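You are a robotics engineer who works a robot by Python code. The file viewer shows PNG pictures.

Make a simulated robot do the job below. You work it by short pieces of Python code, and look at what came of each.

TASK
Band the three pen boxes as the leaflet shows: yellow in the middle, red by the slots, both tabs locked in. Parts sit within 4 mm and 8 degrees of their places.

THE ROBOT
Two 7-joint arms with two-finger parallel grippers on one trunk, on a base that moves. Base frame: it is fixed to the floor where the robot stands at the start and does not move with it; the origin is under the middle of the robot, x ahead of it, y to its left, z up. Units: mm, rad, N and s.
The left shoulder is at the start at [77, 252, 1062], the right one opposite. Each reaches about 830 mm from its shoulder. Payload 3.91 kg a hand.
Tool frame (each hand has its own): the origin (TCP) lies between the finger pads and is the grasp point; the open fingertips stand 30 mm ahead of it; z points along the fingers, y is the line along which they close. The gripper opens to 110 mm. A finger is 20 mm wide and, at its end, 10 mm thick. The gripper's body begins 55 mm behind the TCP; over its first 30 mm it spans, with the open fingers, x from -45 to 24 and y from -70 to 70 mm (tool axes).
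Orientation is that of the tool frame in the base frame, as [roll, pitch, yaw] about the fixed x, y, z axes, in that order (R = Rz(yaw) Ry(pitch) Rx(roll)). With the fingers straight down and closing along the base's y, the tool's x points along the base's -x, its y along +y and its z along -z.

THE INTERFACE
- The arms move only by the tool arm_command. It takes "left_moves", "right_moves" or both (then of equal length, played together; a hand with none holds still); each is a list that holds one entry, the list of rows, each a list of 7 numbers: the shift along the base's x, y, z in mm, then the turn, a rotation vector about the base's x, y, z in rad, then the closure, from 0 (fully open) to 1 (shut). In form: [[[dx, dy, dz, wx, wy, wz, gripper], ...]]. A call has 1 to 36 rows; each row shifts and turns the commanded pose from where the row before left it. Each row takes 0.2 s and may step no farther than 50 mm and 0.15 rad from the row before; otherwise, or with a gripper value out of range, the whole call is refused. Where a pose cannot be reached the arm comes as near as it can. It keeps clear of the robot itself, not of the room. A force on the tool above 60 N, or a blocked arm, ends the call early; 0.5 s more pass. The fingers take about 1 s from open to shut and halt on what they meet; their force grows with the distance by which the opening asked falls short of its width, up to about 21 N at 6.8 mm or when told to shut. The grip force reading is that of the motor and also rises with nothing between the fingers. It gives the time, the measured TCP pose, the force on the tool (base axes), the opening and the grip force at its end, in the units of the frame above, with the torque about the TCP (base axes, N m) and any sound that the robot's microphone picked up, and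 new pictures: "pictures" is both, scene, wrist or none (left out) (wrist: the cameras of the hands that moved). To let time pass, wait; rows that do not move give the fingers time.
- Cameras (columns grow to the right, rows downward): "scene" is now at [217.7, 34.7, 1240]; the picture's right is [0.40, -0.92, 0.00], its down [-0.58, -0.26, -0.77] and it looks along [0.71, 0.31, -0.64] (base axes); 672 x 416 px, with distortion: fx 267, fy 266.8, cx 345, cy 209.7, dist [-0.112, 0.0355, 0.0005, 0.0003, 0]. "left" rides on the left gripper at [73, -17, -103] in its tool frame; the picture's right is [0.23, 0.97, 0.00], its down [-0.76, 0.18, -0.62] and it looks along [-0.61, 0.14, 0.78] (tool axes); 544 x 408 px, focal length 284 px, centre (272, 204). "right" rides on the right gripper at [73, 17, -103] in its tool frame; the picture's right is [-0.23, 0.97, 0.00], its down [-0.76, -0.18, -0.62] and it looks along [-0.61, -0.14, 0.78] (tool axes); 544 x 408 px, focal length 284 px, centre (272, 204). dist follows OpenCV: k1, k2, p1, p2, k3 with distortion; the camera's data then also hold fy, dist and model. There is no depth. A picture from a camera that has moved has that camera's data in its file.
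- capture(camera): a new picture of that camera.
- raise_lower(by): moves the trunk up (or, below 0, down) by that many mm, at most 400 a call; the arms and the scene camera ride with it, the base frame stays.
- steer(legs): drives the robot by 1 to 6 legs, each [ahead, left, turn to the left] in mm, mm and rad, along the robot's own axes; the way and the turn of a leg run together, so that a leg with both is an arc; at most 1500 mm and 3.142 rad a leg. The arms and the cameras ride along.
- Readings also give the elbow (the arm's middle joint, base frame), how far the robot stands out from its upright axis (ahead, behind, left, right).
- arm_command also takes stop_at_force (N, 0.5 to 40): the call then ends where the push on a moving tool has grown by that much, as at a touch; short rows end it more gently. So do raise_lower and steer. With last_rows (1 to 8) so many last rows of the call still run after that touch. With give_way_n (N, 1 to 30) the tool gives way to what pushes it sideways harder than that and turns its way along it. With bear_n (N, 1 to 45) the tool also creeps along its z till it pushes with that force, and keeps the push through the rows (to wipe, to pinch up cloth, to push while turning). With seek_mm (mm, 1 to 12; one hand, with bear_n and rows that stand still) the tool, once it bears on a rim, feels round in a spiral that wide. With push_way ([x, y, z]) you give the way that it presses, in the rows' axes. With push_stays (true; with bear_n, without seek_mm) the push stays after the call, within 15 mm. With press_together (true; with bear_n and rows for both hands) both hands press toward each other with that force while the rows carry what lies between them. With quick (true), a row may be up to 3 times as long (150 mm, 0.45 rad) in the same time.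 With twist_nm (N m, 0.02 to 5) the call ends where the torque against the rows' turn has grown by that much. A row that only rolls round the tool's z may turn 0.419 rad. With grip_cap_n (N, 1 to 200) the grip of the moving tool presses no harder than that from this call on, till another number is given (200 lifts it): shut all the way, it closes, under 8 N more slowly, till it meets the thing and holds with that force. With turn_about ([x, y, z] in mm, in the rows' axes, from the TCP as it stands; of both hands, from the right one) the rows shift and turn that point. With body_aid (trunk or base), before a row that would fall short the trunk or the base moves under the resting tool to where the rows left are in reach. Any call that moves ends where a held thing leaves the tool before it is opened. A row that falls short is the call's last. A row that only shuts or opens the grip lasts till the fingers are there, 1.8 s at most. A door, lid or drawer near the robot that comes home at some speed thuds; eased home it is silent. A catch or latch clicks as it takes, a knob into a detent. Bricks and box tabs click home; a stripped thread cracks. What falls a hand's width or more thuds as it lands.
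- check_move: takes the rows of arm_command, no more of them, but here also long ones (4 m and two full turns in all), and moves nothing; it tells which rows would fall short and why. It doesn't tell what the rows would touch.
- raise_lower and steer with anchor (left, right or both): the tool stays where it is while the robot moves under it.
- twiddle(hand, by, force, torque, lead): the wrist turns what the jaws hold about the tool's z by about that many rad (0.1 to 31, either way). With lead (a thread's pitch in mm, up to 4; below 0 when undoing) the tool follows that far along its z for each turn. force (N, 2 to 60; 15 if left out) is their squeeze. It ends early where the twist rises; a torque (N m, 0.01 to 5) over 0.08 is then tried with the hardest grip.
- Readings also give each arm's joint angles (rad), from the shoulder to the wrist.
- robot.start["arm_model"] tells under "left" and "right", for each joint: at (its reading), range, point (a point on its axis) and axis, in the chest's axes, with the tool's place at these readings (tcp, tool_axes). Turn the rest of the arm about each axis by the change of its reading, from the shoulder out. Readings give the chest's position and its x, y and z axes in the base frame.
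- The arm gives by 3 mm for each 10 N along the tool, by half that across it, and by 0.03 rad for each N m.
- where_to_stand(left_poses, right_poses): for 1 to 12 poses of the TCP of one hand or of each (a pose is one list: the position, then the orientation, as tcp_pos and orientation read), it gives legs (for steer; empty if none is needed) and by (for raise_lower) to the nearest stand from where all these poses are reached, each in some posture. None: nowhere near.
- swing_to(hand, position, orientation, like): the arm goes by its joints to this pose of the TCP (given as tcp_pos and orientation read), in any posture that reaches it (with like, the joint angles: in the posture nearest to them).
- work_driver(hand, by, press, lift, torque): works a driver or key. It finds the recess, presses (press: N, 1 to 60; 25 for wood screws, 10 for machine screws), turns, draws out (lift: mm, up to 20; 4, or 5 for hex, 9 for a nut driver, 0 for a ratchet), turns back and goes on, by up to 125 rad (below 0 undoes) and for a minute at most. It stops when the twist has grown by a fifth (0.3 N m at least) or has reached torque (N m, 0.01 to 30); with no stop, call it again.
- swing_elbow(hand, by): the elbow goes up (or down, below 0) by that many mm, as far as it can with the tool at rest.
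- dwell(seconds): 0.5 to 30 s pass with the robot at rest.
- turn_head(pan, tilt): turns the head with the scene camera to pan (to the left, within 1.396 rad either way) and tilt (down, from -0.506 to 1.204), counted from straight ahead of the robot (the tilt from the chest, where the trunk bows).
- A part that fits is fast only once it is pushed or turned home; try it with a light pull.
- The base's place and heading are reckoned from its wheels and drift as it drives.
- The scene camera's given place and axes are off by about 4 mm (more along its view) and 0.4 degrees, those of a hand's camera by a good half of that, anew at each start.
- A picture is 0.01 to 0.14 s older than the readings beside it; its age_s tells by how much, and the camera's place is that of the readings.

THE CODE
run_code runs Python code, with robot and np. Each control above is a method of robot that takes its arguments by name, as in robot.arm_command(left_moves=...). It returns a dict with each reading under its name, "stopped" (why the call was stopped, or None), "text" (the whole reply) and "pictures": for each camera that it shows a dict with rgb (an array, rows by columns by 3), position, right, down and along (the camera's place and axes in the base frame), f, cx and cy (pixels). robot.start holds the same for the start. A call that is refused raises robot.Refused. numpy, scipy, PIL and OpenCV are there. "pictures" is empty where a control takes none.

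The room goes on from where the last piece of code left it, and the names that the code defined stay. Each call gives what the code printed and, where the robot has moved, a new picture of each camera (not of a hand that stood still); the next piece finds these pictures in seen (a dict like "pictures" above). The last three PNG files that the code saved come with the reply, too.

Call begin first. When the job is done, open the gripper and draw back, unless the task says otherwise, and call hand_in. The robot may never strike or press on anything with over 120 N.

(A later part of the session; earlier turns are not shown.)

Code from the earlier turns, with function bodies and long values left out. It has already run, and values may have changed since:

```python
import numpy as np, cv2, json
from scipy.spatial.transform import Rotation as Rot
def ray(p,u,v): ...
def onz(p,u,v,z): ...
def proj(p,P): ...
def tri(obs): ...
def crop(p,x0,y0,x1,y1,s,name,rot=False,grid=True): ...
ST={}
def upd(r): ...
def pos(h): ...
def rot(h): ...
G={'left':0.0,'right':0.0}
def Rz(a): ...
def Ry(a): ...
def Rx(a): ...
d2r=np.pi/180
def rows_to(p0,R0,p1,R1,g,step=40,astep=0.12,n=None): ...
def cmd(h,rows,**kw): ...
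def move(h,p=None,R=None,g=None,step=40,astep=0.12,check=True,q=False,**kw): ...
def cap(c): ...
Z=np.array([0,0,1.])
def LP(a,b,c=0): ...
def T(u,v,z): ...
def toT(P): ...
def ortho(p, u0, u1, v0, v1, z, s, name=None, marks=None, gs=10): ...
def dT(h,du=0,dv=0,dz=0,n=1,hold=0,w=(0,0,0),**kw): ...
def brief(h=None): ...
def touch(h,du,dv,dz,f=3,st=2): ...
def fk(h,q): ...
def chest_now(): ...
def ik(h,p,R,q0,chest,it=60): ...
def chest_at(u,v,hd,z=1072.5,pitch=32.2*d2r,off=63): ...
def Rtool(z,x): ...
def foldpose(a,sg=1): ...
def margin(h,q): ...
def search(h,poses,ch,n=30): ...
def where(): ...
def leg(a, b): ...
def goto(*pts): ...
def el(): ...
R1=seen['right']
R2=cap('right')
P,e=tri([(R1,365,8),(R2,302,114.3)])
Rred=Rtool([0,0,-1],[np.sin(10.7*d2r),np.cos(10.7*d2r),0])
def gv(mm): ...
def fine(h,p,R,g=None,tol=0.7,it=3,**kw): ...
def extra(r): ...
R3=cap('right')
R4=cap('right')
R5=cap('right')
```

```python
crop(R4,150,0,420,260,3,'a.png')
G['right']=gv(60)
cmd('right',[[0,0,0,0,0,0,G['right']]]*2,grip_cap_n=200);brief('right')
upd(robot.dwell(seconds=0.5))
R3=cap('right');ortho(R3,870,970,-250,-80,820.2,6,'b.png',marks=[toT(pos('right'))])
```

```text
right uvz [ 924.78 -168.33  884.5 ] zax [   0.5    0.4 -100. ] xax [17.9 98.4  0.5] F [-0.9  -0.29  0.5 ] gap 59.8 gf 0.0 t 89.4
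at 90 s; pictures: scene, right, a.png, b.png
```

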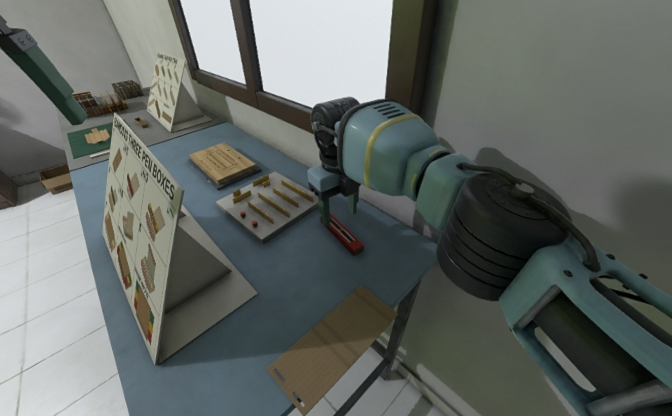

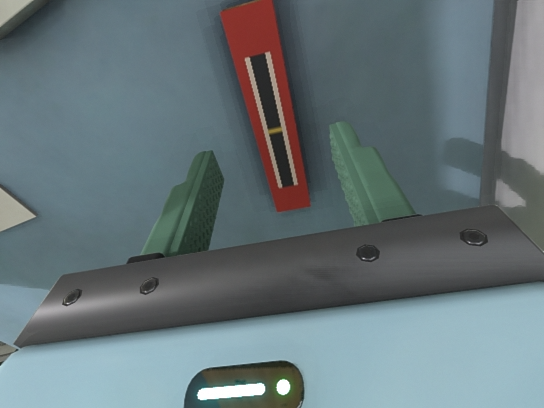

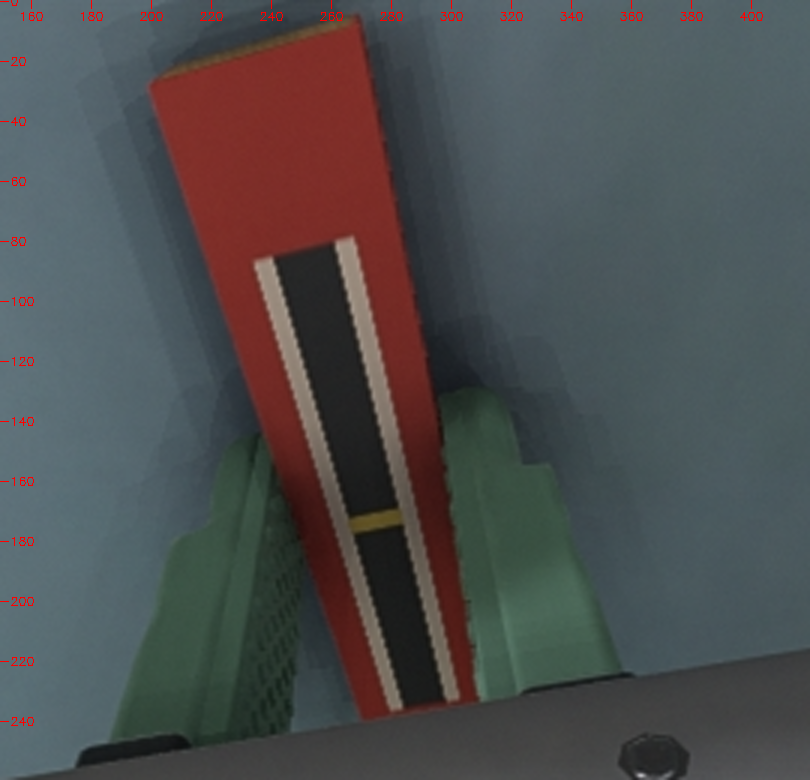

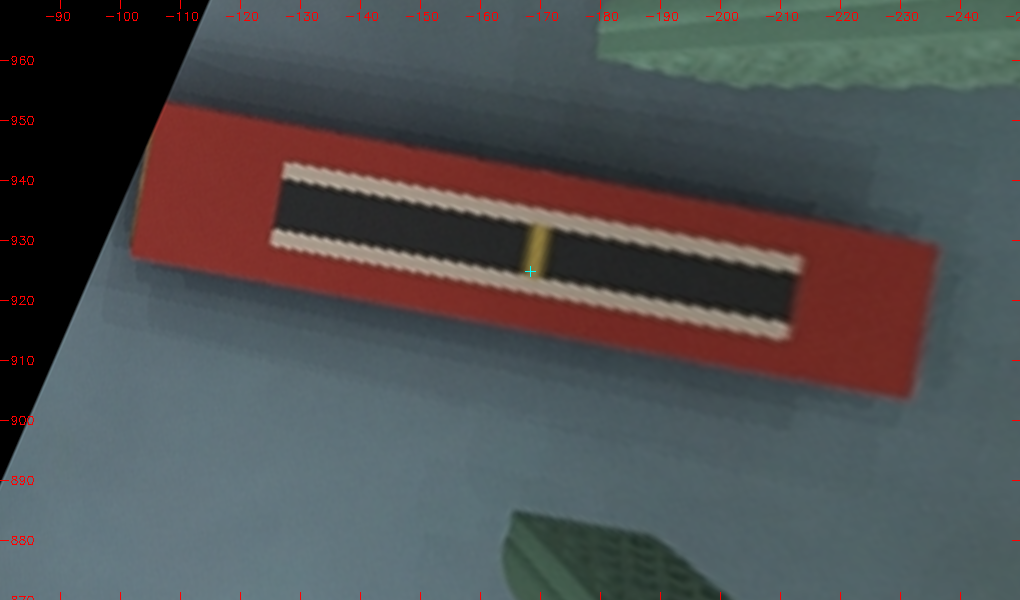

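```python
print(toT(onz(R4,275,173.3,820.2)))
p,R=pos('right'),rot('right')
for t in [(10,0,30),(10,0,0),(10,0,-30),(10,30,30),(10,-30,30),(-10,-30,30)]: print(t,proj(R3,p+R@np.array(t)))
fine('right',T(926,-169.7,833),Rred)
G['right']=1.0
r=cmd('right',[[0,0,0,0,0,0,1.0]]*3);brief('right')
ZG={'right':toT(pos('right'))[2]}
R4=cap('right')
dT('right',dz=6,n=3,hold=4);brief('right')
R5=cap('right');crop(R5,150,0,420,260,4,'a.png')
```

```text
[ 927.08 -170.81  820.2 ]
(10, 0, 30) [[264.32 140.2 ]]
(10, 0, 0) [[262.82 171.48]]
(10, 0, -30) [[260.59 217.66]]
(10, 30, 30) [[322.83 127.66]]
(10, -30, 30) [[209.13 152.02]]
(-10, -30, 30) [[221.78 182.63]]
right uvz [ 926.08 -169.29  832.4 ] zax [   0.5    0.1 -100. ] xax [18.5 98.3  0.2] F [ 0.51 -0.03  0.3 ] gap 59.8 gf 0.1 t 93.0
right uvz [ 927.22 -170.09  832.  ] zax [   0.5    0.1 -100. ] xax [18.5 98.3  0.2] F [0.78 0.21 0.2 ] gap 25.5 gf 21.2 t 94.1
right uvz [ 926.88 -169.39  839.  ] zax [   0.5    0.1 -100. ] xax [18.5 98.3  0.2] F [-0.02 -0.1   0.3 ] gap 25.5 gf 21.4 t 95.6
at 96 s; pictures: scene, right, a.png
```

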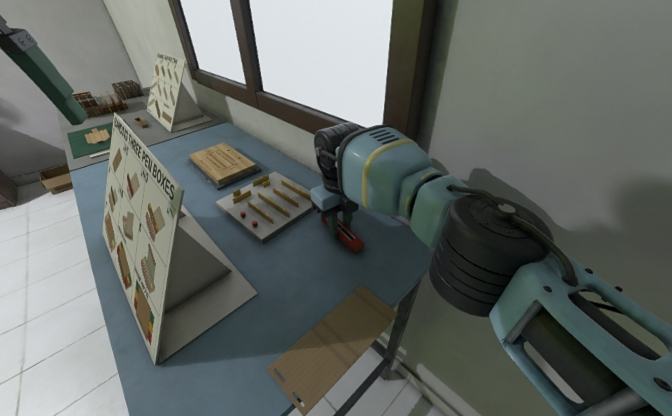

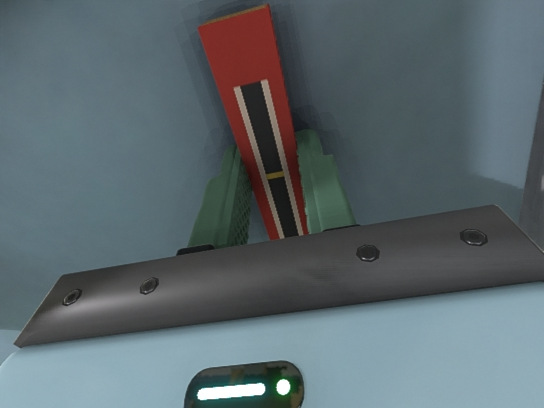

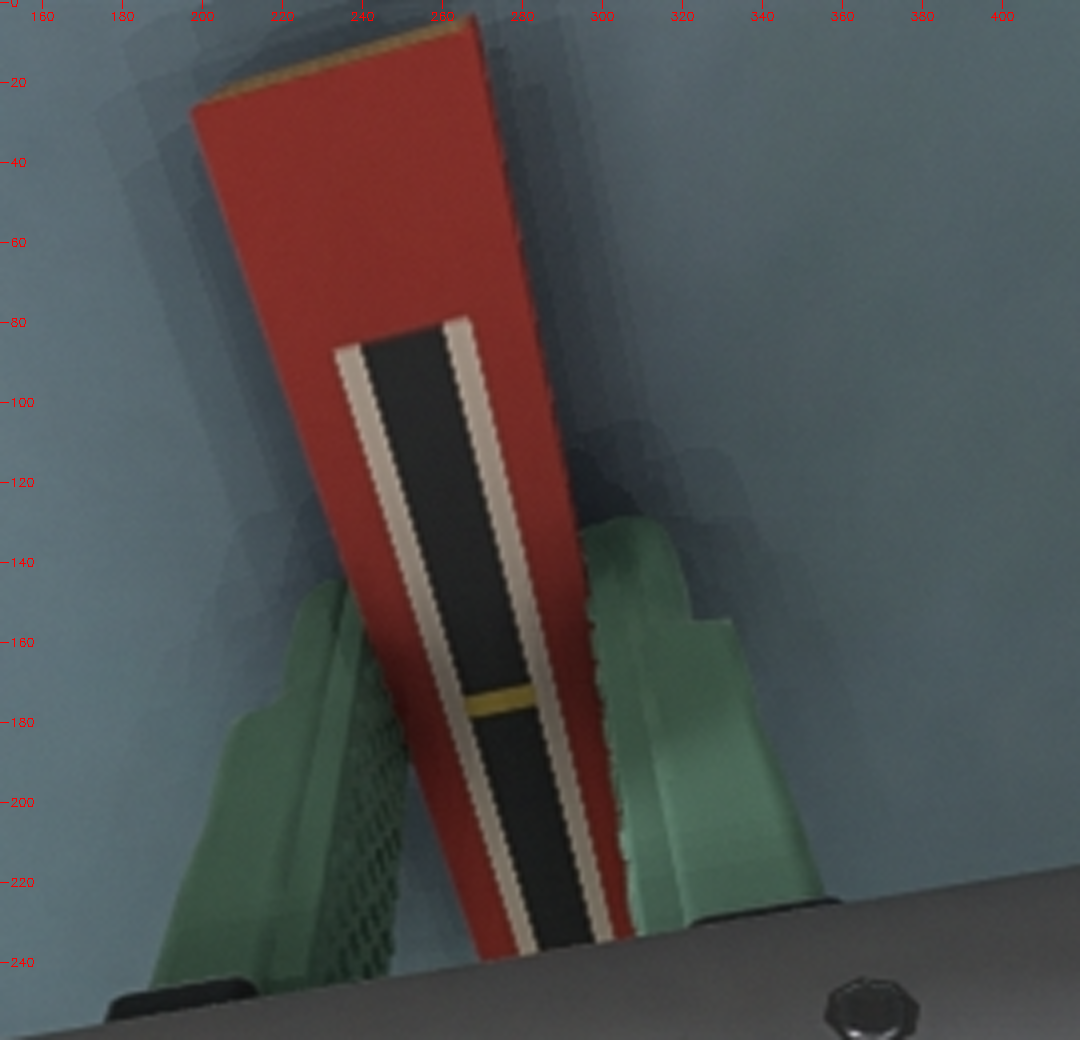

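```python
dT('right',dz=35,n=5,hold=1);brief('right')
Rpl=Rtool([0,0,-1],[0,1,0])
move('right',T(800,-230,880),Rpl,step=25);el()
move('right',T(660,-320,880),Rpl,step=25);el()
print(ST['right_joint angles'])
A=cap('right');ortho(A,600,780,-420,-220,801.7,5,'a.png',marks=[toT(pos('right'))])
```

```text
right uvz [ 926.79 -168.95  873.9 ] zax [   0.5    0.1 -100. ] xax [18.5 98.3  0.2] F [ 0.29 -0.07 -0.8 ] gap 25.5 gf 20.5 t 97.0
right uvz [ 799.41 -231.01  880.  ] zax [  -0.2    0.1 -100. ] xax [  0.2 100.    0.1] F [-0.48  0.54 -0.2 ] gap 25.5 gf 21.0 t 98.6
elbows L [ 250.75 -165.67 1292.1 ] R [ 912.69 -516.95 1048.8 ]
right uvz [ 658.37 -320.34  879.4 ] zax [  -0.2   -0.  -100. ] xax [ -0.5 100.    0. ] F [ 0.03  0.92 -0.7 ] gap 25.5 gf 20.9 t 100.4
elbows L [ 250.75 -165.67 1292.1 ] R [ 900.84 -509.18 1038.5 ]
[2.059, 0.007, -1.484, 1.824, -1.621, 1.672, 1.002]
at 100 s; pictures: scene, right, a.png
```

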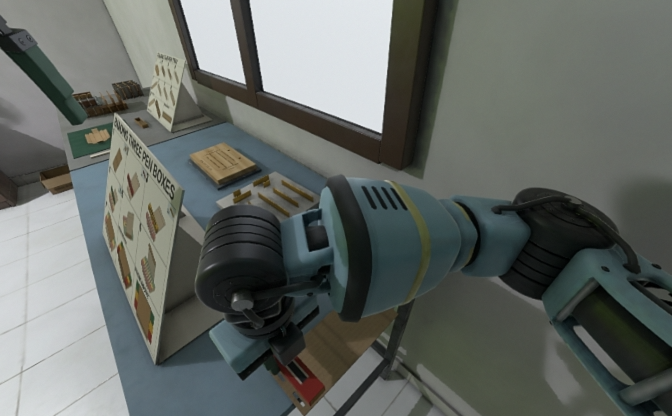

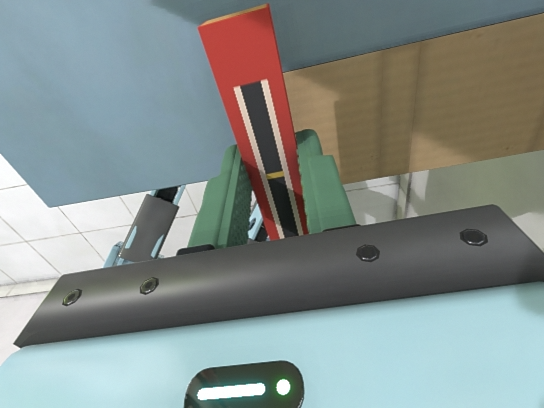

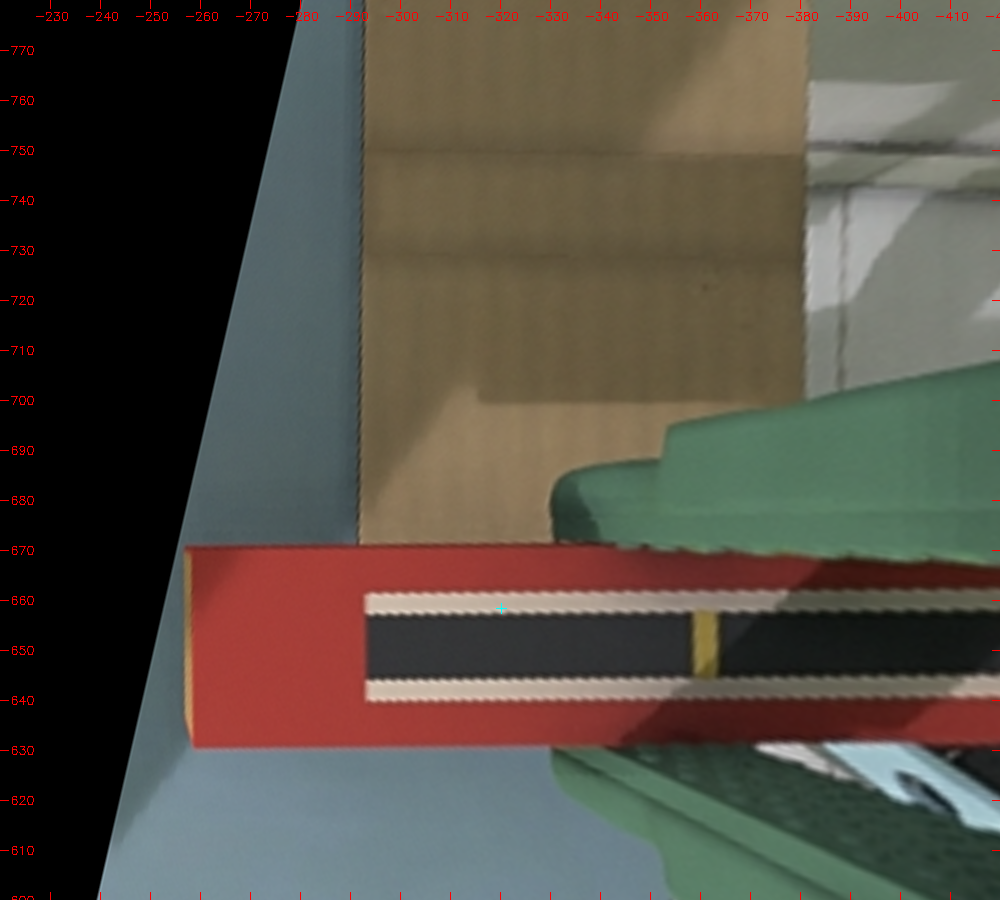

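```python
def marker(p,guess,z,rad=14,col='gold'):
    u,v=proj(p,guess)[0];im=p['rgb'].astype(int)
    y0,x0=max(0,int(v-rad)),max(0,int(u-rad));c=im[y0:int(v+rad),x0:int(u+rad)]
    m=(c[...,0]-c[...,2]>35)&(c[...,1]-c[...,2]>25)&(c[...,0]-c[...,1]<45)
    yy,xx=np.nonzero(m);return toT(onz(p,xx.mean()+x0,yy.mean()+y0,z)),m.sum()
p=pos('right');zt=p[2]-11.8
print(marker(A,[p[0],p[1],zt],zt),toT(p))
fine('right',T(658,-335.8,842),Rpl)
A=cap('right');p=pos('right');zt=p[2]-11.8
print(marker(A,[p[0],p[1],zt],zt),toT(p))
ortho(A,610,770,-420,-240,801.7,5,'a.png',marks=[toT(pos('right'))])
ortho(A,610,770,-420,-240,zt,5,'b.png',marks=[toT(pos('right'))])
```

```text
(array([ 659.95, -319.78,  867.6 ]), np.int64(99)) [ 658.37 -320.34  879.4 ]
right uvz [ 657.91 -336.74  842.4 ] zax [  -0.3    0.2 -100. ] xax [ -0.7 100.    0.2] F [-0.27  0.17 -0.8 ] gap 25.5 gf 20.9 t 103.0
(array([ 659.55, -336.32,  830.6 ]), np.int64(97)) [ 657.91 -336.74  842.4 ]
at 103 s; pictures: scene, right, a.png, b.png
```

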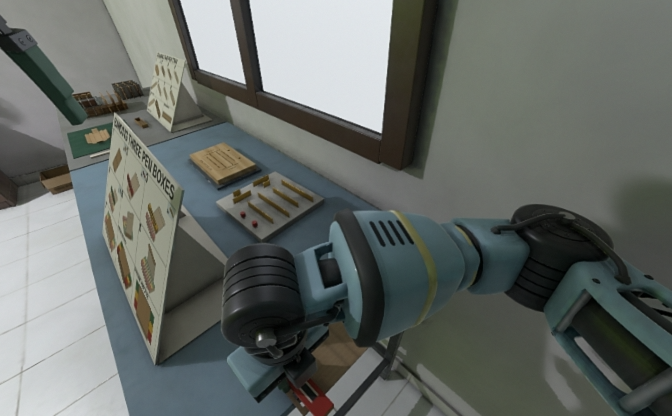

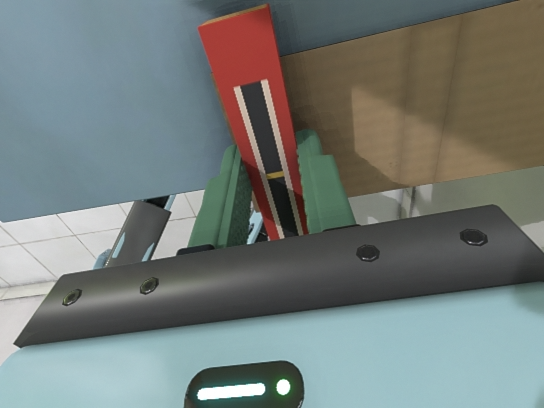

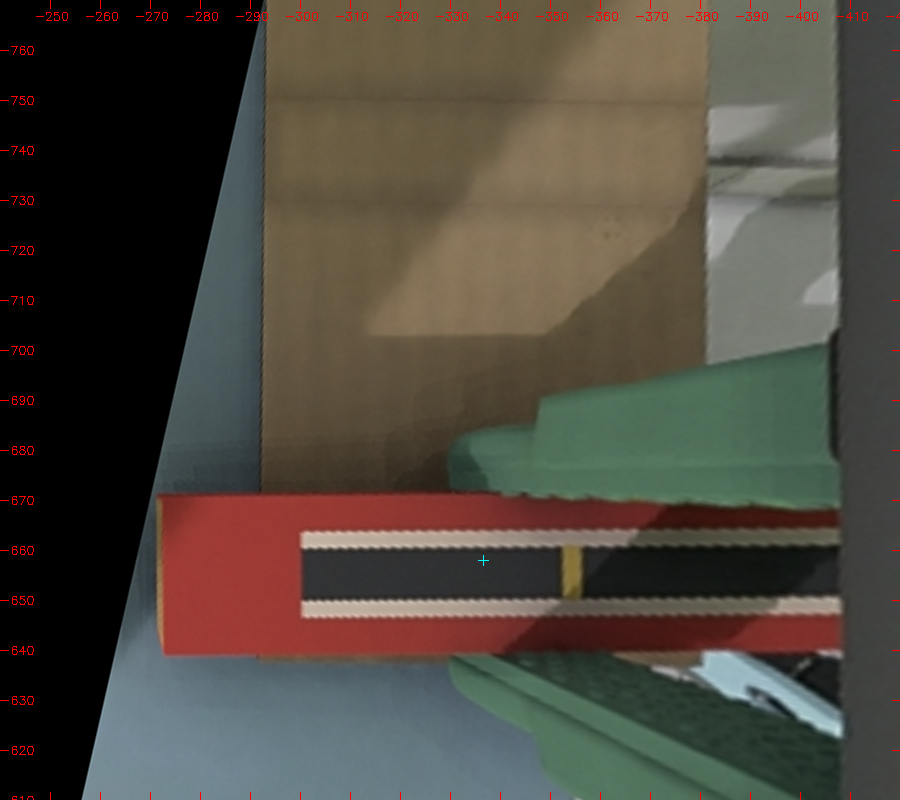

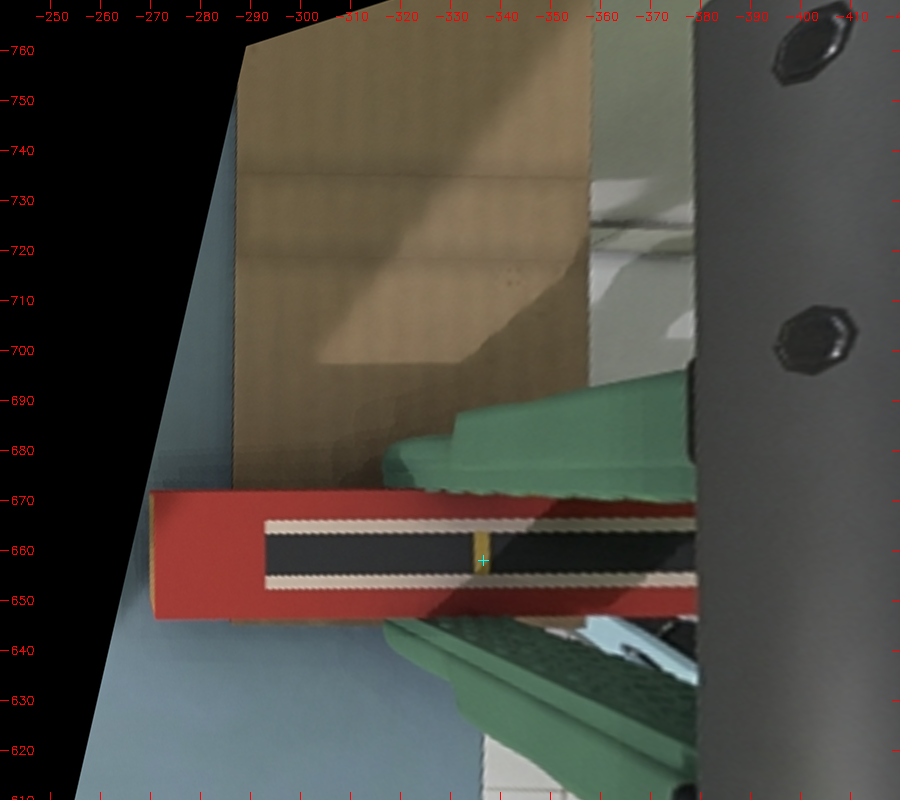

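```python
dT('right',du=2,dz=-4,w=(0,0,-0.012),n=2,hold=1);brief('right')
touch('right',0,0,-7,f=2,st=1.2)
G['right']=gv(42)
cmd('right',[[0,0,0,0,0,0,G['right']]]*2);brief('right')
dT('right',dz=40,n=4)
move('right',T(690,-330,910),Rpl,g=0)
upd(robot.dwell(seconds=0.6))
A=cap('right')
ortho(A,610,770,-420,-240,801.7,5,'a.png')
ortho(A,610,770,-420,-240,821.7,5,'b.png')
```

```text
right uvz [ 660.1  -335.85  837.2 ] zax [  -0.2    0.  -100. ] xax [  0.4 100.    0. ] F [ 0.1  -0.44 -0.4 ] gap 25.5 gf 20.9 t 103.8
  >> stopped in row 6 (right hand): the force on the tool changed by as much as was asked; the commanded pose now lies on the row's line, as far along as the tool got
right uvz [ 660.96 -338.13  834.  ] zax [  -0.2    0.2 -100. ] xax [  0.4 100.    0.2] F [-0.51  0.03  1.2 ] gap 25.5 gf 20.0 t 105.6
right uvz [ 660.96 -338.13  834.  ] zax [  -0.2    0.2 -100. ] xax [  0.4 100.    0.2] F [ 0.68 -0.59 -0.2 ] gap 41.6 gf 0.0 t 106.3
right uvz [ 689.3  -331.01  911.8 ] zax [   0.1   -0.2 -100. ] xax [  0.4 100.   -0.2] F [-0.63 -0.46 -0.8 ] gap 109.3 gf 0.1 t 108.6
at 109 s; pictures: scene, right, a.png, b.png
```

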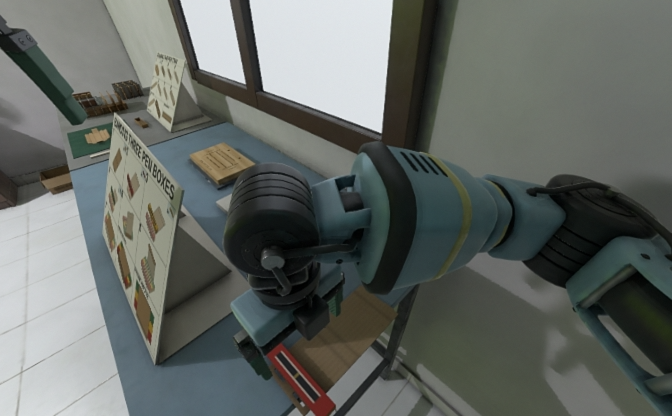

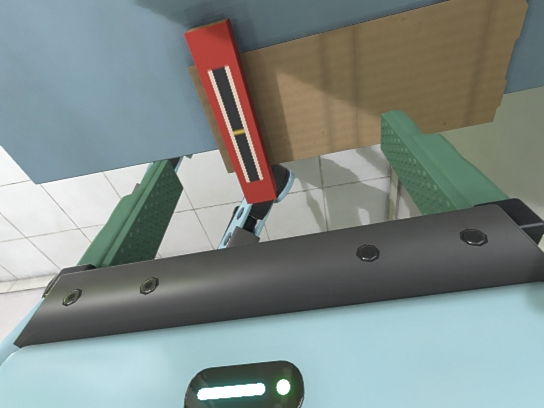

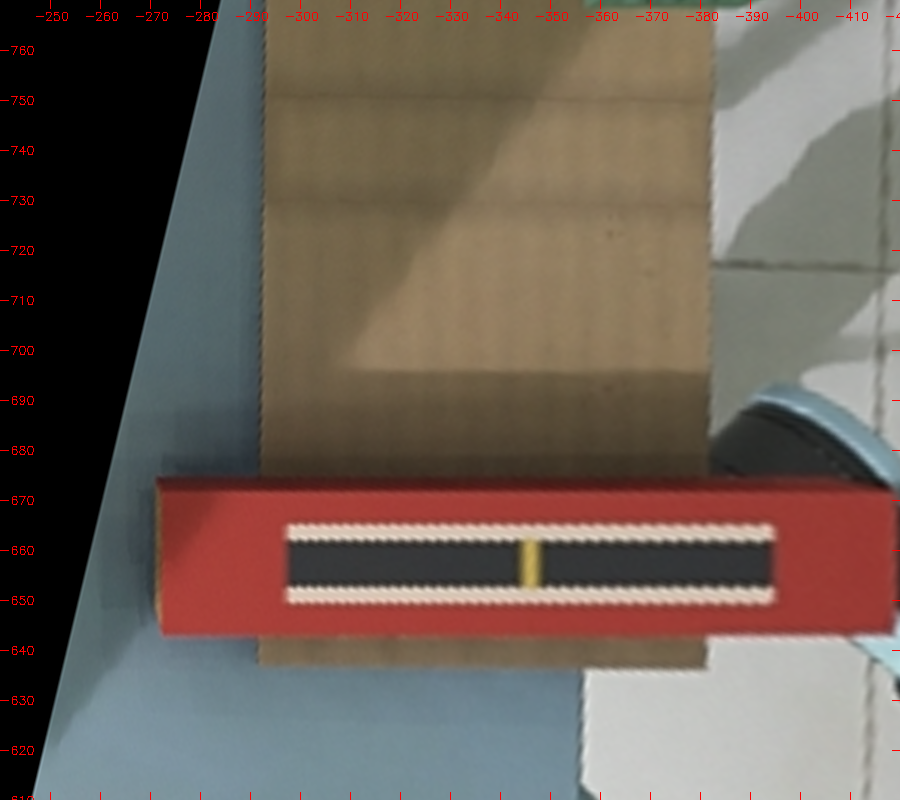

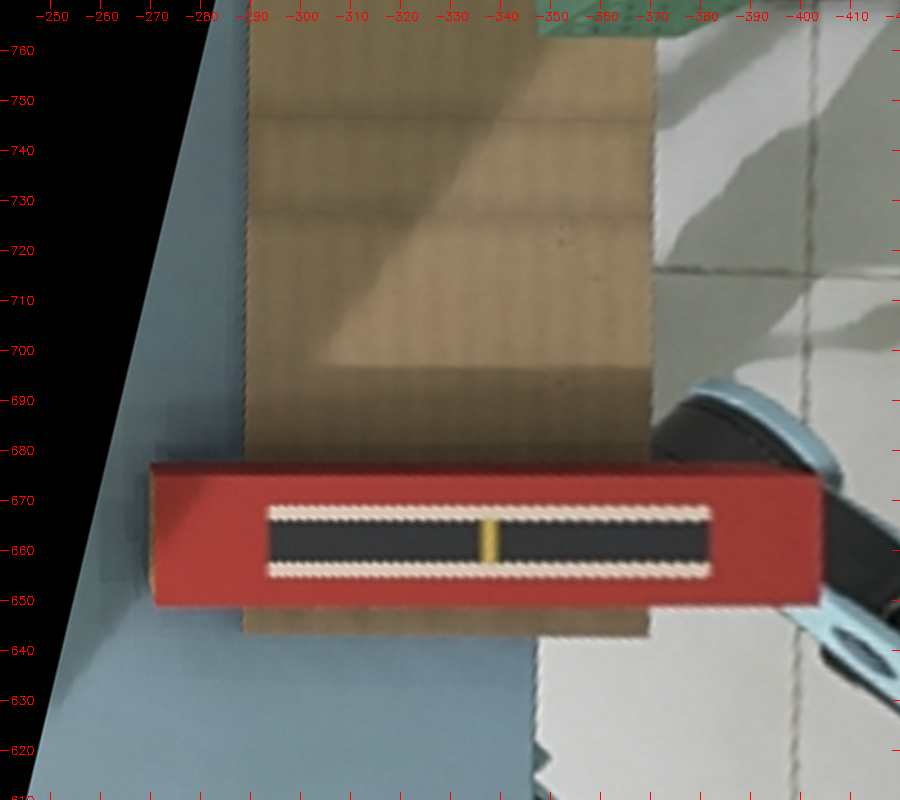

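```python
move('right',T(690,-330,960),Rpl)
goto((250,-630,44));el()
goto((110,-620,0));el();brief()
w=where()
move('right',T(w[0]+430,w[1]-100,1140),Rtool([0,0,-1],[-1,0,0]));el()
move('left',T(w[0]+430,w[1]+250,1150),Rtool([0,0,-1],[-1,0,0]));el()
goto((110,500,0));el()
```

```text
right uvz [ 691.32 -329.98  960.6 ] zax [   0.2   -0.2 -100. ] xax [  0.3 100.   -0.2] F [-0.7   0.49 -0.4 ] gap 109.3 gf 0.1 t 110.1
at [ 247.74 -634.97   43.68] None
elbows L [  51.43 -167.08 1290.5 ] R [ 716.85 -531.84 1096.9 ]
at [ 108.84 -614.32   -0.38] None
elbows L [ 291.18 -145.53 1288.6 ] R [ 514.42 -874.56 1097.2 ]
left uvz [ 598.11 -260.4  1169.7 ] zax [ 17.4   4.6 -98.4] xax [-95.5 -23.6 -18. ] F [-0.59 -0.68 -0.1 ] gap 110.2 gf 0.1 t 114.9
right uvz [ 489.19 -566.27  959.9 ] zax [  -0.1   -0.3 -100. ] xax [70.  71.4 -0.3] F [ 1.28 -0.22 -0.2 ] gap 109.3 gf 0.1 t 114.9
right uvz [ 539.89 -716.35 1139.5 ] zax [  -0.6    0.2 -100. ] xax [-100.     0.6    0.6] F [0.97 0.17 0.5 ] gap 109.3 gf 0.0 t 119.4
elbows L [ 290.95 -142.79 1292.2 ] R [ 455.85 -990.59 1218.2 ]
left uvz [ 540.01 -364.06 1150.5 ] zax [  -0.2    0.1 -100. ] xax [-100.    -0.3    0.2] F [-0.24  0.68 -0.9 ] gap 110.2 gf 0.0 t 120.7
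elbows L [ 312.67 -160.81 1299.9 ] R [ 455.03 -989.35 1217.3 ]
at [117.71 522.93  -0.26] None
elbows L [ 320.    974.45 1297.5 ] R [ 466.23  146.89 1216.8 ]
at 131 s; pictures: scene, right, left
```

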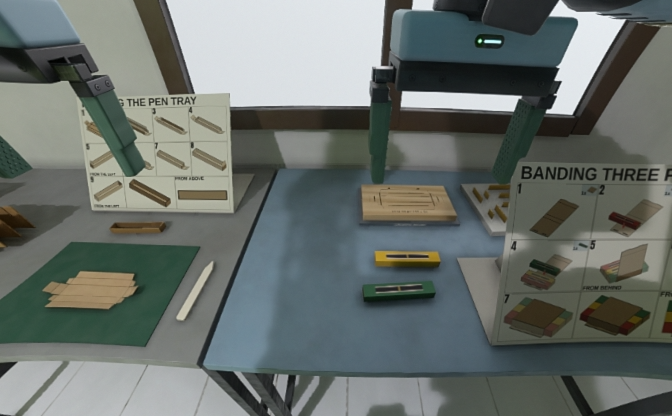

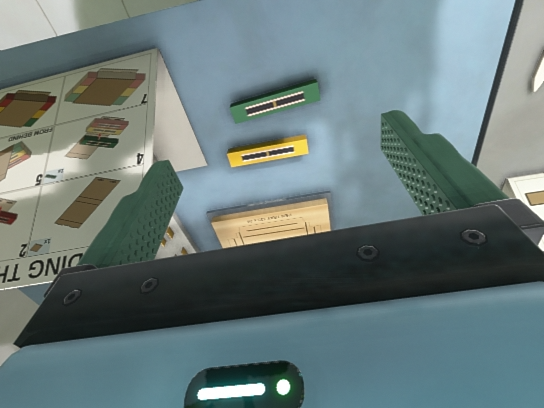

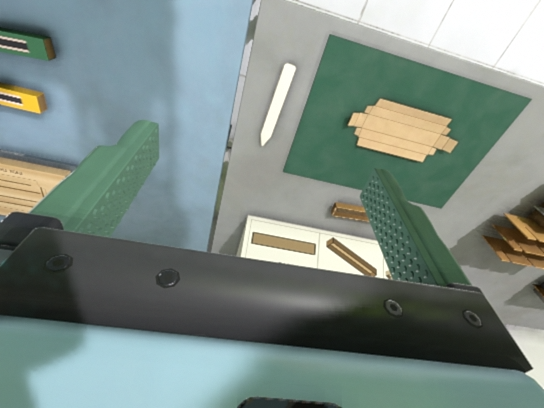

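```python
A=seen['right'];Hs=seen['scene']
ortho(A,540,800,200,520,820.2,3,'a.png',gs=20)
print('leaflet BL',toT(onz(A,157,49,803)),'base corner',toT(onz(A,207,166,803)),'TL',toT(tri([(Hs,514,161),(A,145,262)])[0]))
print(ST['left_joint angles'],ST['right_joint angles'])
for st in [(118,523,0),(160,400,0),(160,320,0)]:
  ch=chest_at(*st,z=1076)
  for h,tp in(('left',T(690,390,833)),('right',T(600,415,833))):
    for sx in(1,-1):
        q=ST[h+'_joint angles'];p0=T(st[0]+430,st[1]+(250 if h=='left' else -100),1150);R0=rot(h);R1=Rtool([0,0,-1],[0,sx,0]);w=Rot.from_matrix(R1@R0.T).as_rotvec()
        for t in np.linspace(0,1,8): q,e,pt=ik(h,p0+(tp-p0)*t,Rot.from_rotvec(w*t).as_matrix()@R0,q,ch)
        print(st,h,sx,q,round(e,3),pt[0])
```

```text
leaflet BL [513.82 264.74 803.  ] base corner [705.65 263.01 803.  ] TL [ 657.51  274.24 1065.13]
[0.15, 2.412, 0.878, 1.791, 2.37, -1.634, 0.796] [2.62, 0.456, -1.375, 1.691, -1.052, 1.895, -1.777]
(118, 523, 0) left 1 [-1.1   2.52  1.64  1.59  1.43 -1.48  0.25] 1.394 [ 481.36  947.02 1107.12]
(118, 523, 0) left -1 [-1.1   2.52  1.62  1.5   1.55 -1.39  2.95] 1.202 [ 481.89  947.2  1102.53]
(118, 523, 0) right 1 [ 2.27  0.51 -1.87  1.87 -1.52  1.31 -0.24] 0.0 [ 500.31  132.93 1099.26]
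(118, 523, 0) right -1 [ 2.5   0.68 -2.06  2.07 -1.75  1.24 -2.95] 0.492 [ 454.31  147.66 1240.57]
(160, 400, 0) left 1 [-1.1   2.52  1.54  1.95  1.41 -1.33 -0.17] 0.788 [ 525.81  824.29 1049.32]
(160, 400, 0) left -1 [-1.1   2.52  1.54  1.94  1.41 -1.32  2.95] 0.804 [ 525.81  824.29 1049.34]
(160, 400, 0) right 1 [ 2.32  0.16 -1.9   1.78 -1.44  1.25 -0.  ] 0.0 [ 569.02  122.68 1117.39]
(160, 400, 0) right -1 [ 2.43  0.3  -2.02  1.84 -1.46  1.19 -2.95] 0.403 [ 559.62   51.84 1051.11]
(160, 320, 0) left 1 [-1.1   2.52  1.95  1.86  1.29 -1.72 -0.31] 0.246 [ 525.9   742.69 1037.93]
(160, 320, 0) left -1 [-1.1   2.52  1.95  1.86  1.29 -1.72  2.83] 0.246 [ 525.9   742.69 1037.92]
(160, 320, 0) right 1 [ 2.32 -0.08 -1.9   1.54 -1.36  1.24 -0.02] 0.0 [ 565.59  122.72 1116.34]
(160, 320, 0) right -1 [ 2.46  0.04 -2.05  1.61 -1.33  1.12 -2.95] 0.396 [ 573.83   55.53 1063.36]
at 131 s; pictures: a.png
```

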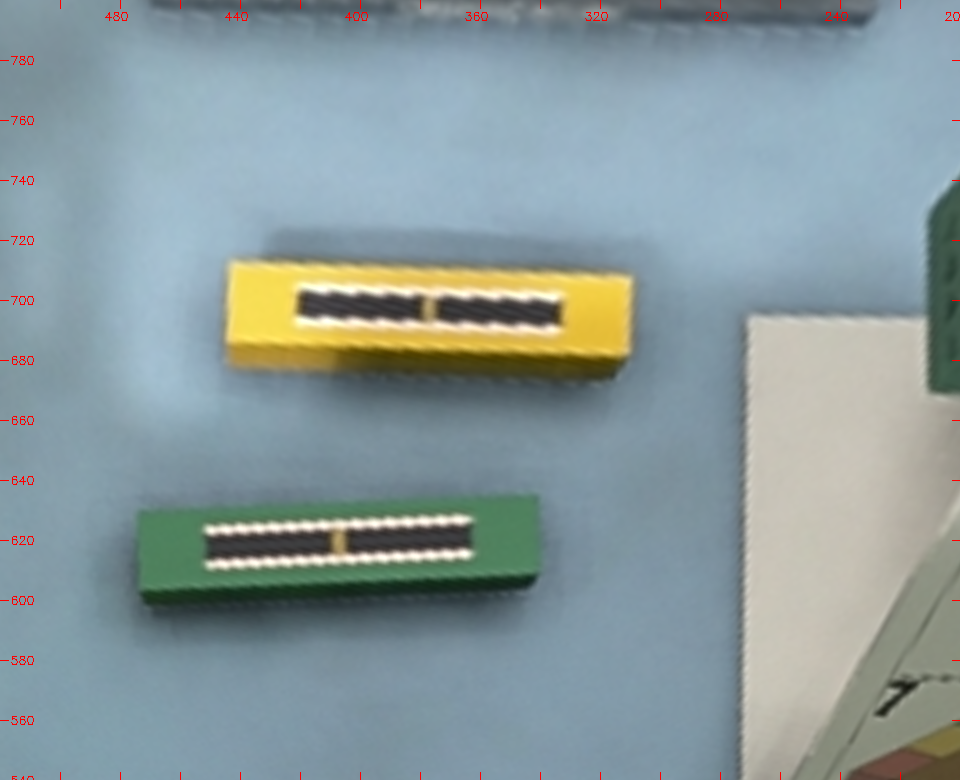

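```python
goto((120,620,-22));el();brief()
ch=chest_now()
pL=pos('left')+Z*20;RL=rot('left')
o=search('left',[(pL,RL)],ch,60)
for m,Q,E in o:
    if Q[0][0]>1.8: print(round(m,2),Q[0],E[0])
```

```text
at [120.65 618.26 -22.55] None
elbows L [ 483.72  968.94 1302.7 ] R [ 301.57  141.39 1216.2 ]
left uvz [ 616.57  692.98 1150.8 ] zax [  -0.2    0.1 -100. ] xax [-92.8  37.3   0.2] F [0.32 0.02 0.2 ] gap 110.2 gf 0.0 t 132.8
right uvz [ 485.11  366.33 1139.6 ] zax [  -0.4    0.4 -100. ] xax [-92.5  38.    0.5] F [0.25 0.56 0.5 ] gap 109.3 gf 0.1 t 132.8
0.07 [ 2.89  0.83 -1.66  1.74  2.18 -1.94  1.02] [ 543.92  965.01 1234.5 ]
0.06 [ 2.91  0.83 -1.69  1.74  2.19 -1.93  1.01] [ 541.23  965.63 1237.98]
0.05 [ 2.86  0.83 -1.62  1.74  2.17 -1.96  1.03] [ 547.43  963.78 1230.12]
0.05 [ 2.86  0.83 -1.62  1.74 -0.97  1.96 -2.11] [ 547.7   963.58 1229.87]
0.05 [ 2.86  0.83 -1.62  1.74  2.17 -1.96  1.03] [ 547.67  963.63 1229.87]
0.05 [ 2.92  0.83 -1.69  1.74  2.19 -1.92  1.  ] [ 540.42  965.86 1238.97]
at 133 s; pictures: scene, right, left
```

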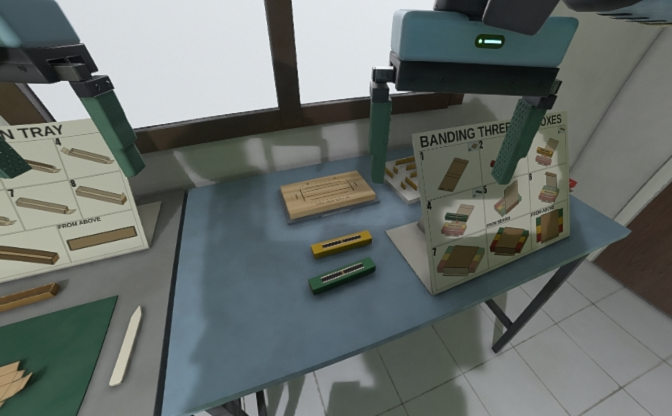

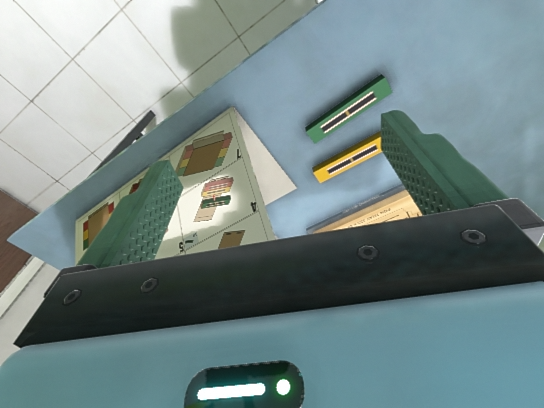

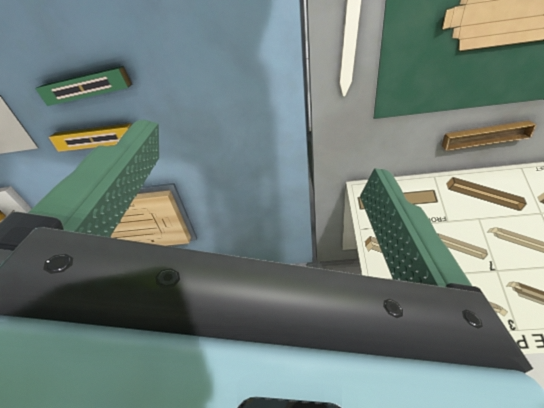

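```python
def swing(h,p,R,like):
    r=robot.swing_to(hand=h,position=list(map(float,p)),orientation=list(map(float,Rot.from_matrix(R).as_euler('xyz'))),like=list(map(float,like)));upd(r);extra(r);brief(h);el();print(ST[h+'_joint angles']);return r
pT=T(560,620,1060);RTt=Rtool([0,0,-1],[-0.7,0.7,0])
q,e,pt=ik('left',pT,RTt,[2.7,0.7,-1.8,1.8,2.0,-1.7,0.8],chest_now());print(q,e,pt)
q0=np.array(ST['left_joint angles']);c,Rc=chest_now()
for t in np.linspace(0,1,7):
    P,_,pts,_=fk('left',q0+(q-q0)*t);print(toT(Rc@P+c),toT(Rc@pts[3]+c))
swing('left',pT,RTt,q)
```

```text
[ 2.75  0.73 -1.7   2.05  2.11 -1.62  0.9 ] 0.0006909810075052853 [array([ 570.33,  926.93, 1219.12]), array([ 559.84,  620.03, 1249.98])]
[ 618.06  694.05 1151.08] [ 482.27  967.95 1300.69]
[ 636.42  827.94 1160.04] [ 416.82 1071.11 1255.37]
[ 636.5   884.42 1112.44] [ 400.1  1126.48 1163.25]
[ 639.84  843.18 1063.32] [ 442.48 1123.24 1080.79]
[ 626.75  746.09 1050.69] [ 516.67 1071.9  1058.54]
[ 588.5   657.54 1057.48] [ 573.54  997.69 1112.8 ]
[ 559.79  619.96 1060.03] [ 570.33  926.93 1219.12]
left uvz [ 560.62  620.04 1059.8 ] zax [   0.2   -0.3 -100. ] xax [-70.7  70.7  -0.3] F [-0.68 -0.24  0.2 ] gap 110.2 gf 0.1 t 139.8
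elbows L [ 573.57  925.92 1207.9 ] R [ 303.44  142.26 1217.5 ]
[2.705, 0.742, -1.639, 2.042, 2.093, -1.663, 0.92]
at 140 s; pictures: scene, left
```

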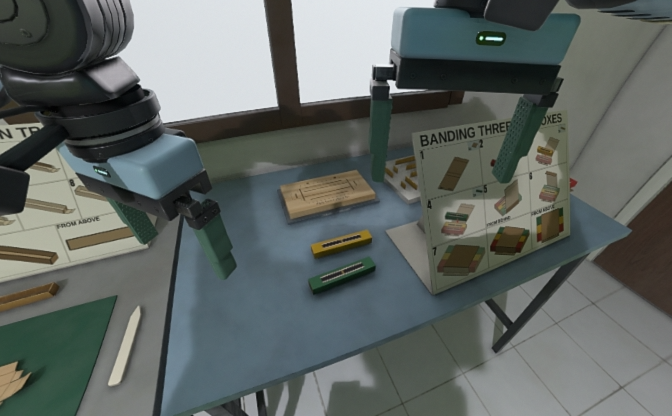

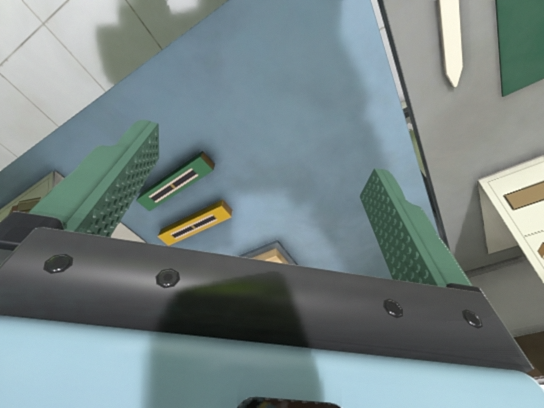

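```python
move('right',T(420,300,1130))
Ry_=Rtool([0,0,-1],[np.sin(2*d2r),np.cos(2*d2r),0])
move('left',T(690,450,920),Ry_,g=gv(60));el()
fine('left',T(695,385,885),Ry_);el();print(ST['left_joint angles'])
A=cap('left');ortho(A,590,750,290,490,820.2,5,'a.png',marks=[toT(pos('left'))])
```

```text
right uvz [ 417.56  300.89 1130.6 ] zax [  -0.1    0.5 -100. ] xax [-92.5  37.9   0.3] F [-0.36  0.2  -0.6 ] gap 109.3 gf 0.1 t 140.8
left uvz [689.94 452.09 920.5 ] zax [   0.3    0.3 -100. ] xax [ 3.6 99.9  0.3] F [-0.27  0.17  0.9 ] gap 60.1 gf 0.1 t 142.7
elbows L [ 613.    749.82 1118.1 ] R [ 238.06   85.34 1192.6 ]
left uvz [694.73 385.86 885.5 ] zax [   0.6    0.3 -100. ] xax [ 3.6 99.9  0.3] F [-0.56  0.25 -1.1 ] gap 60.1 gf 0.0 t 145.3
elbows L [ 589.55  672.   1095.5 ] R [ 234.57   86.65 1195.  ]
[2.236, 0.01, -1.745, 0.942, 1.751, -1.494, -0.295]
at 145 s; pictures: scene, right, left, a.png
```

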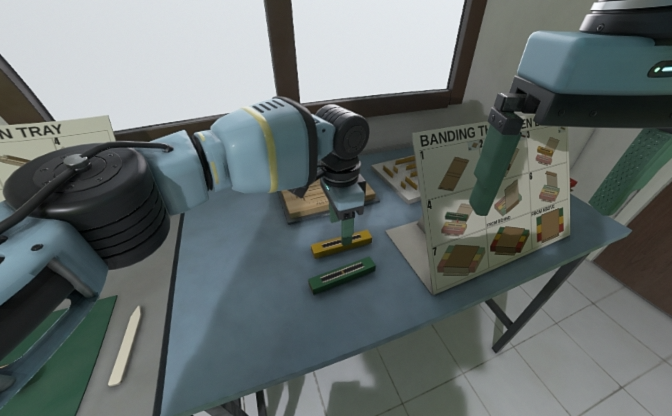

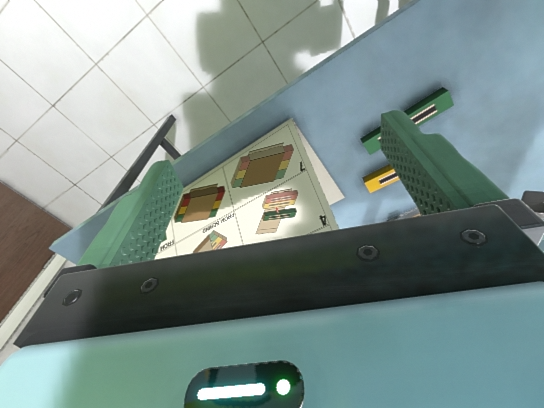

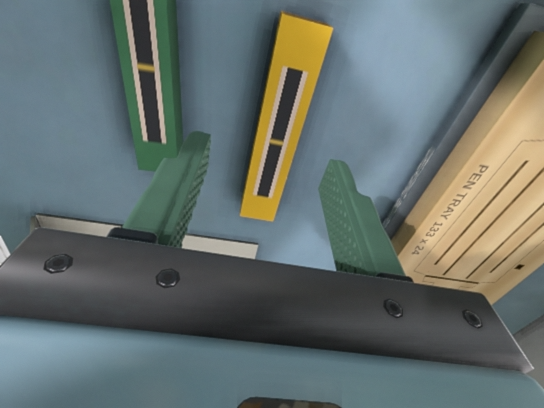

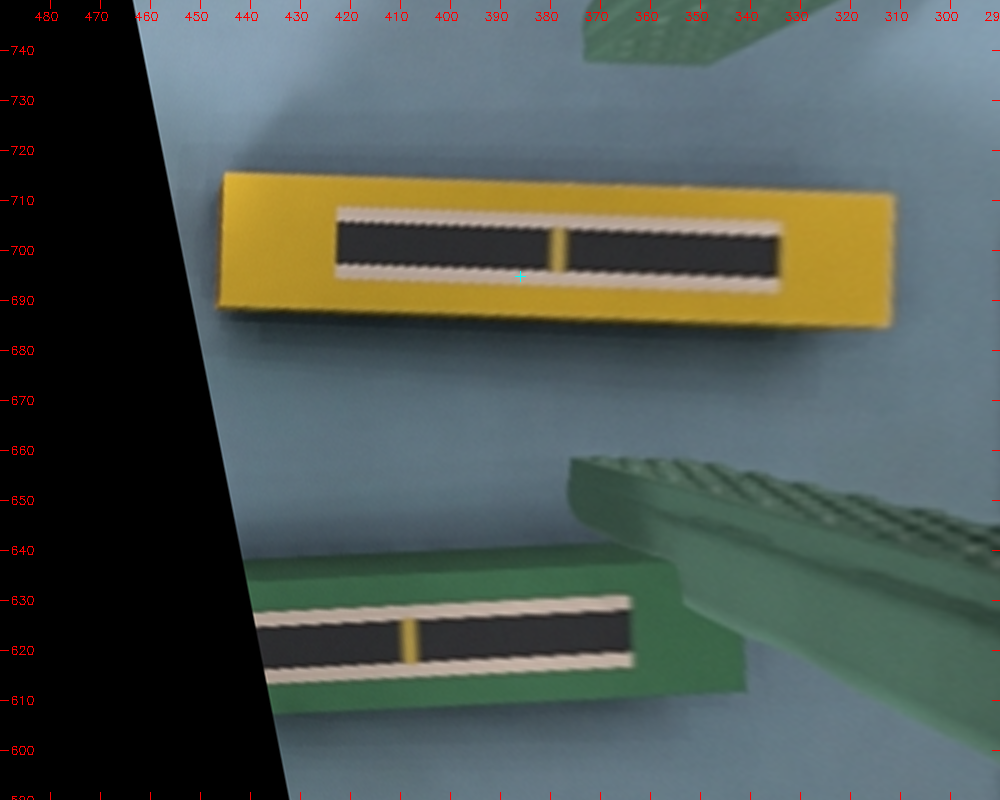

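```python
fine('left',T(699.5,378.5,834),Ry_)
G['left']=1.0
cmd('left',[[0,0,0,0,0,0,1.0]]*3);brief('left');ZG['left']=toT(pos('left'))[2]
dT('left',dz=6,n=3,hold=2)
dT('left',dv=15,dz=45,n=5,hold=1);brief('left')
A=cap('left');p=pos('left');zt=p[2]-(ZG['left']-820.2)
print(marker(A,[p[0],p[1],zt],zt,rad=10),toT(p))
ortho(A,650,750,300,490,zt,5,'a.png',marks=[toT(p)])
```

```text
left uvz [701.13 378.96 835.4 ] zax [  -0.5   -0.2 -100. ] xax [ 3.2 99.9 -0.2] F [-0.08 -0.7  -0.6 ] gap 60.1 gf 0.0 t 147.5
left uvz [699.96 378.85 835.8 ] zax [  -0.3   -0.2 -100. ] xax [ 3.5 99.9 -0.2] F [ 0.46  0.6  -0.9 ] gap 25.5 gf 21.1 t 148.7
left uvz [700.35 395.36 886.1 ] zax [  -0.3   -0.3 -100. ] xax [ 3.5 99.9 -0.3] F [ 0.48 -0.12 -1.5 ] gap 25.5 gf 20.6 t 151.2
(array([700.64, 393.99, 870.5 ]), np.int64(127)) [700.35 395.36 886.1 ]
at 151 s; pictures: scene, left, a.png
```

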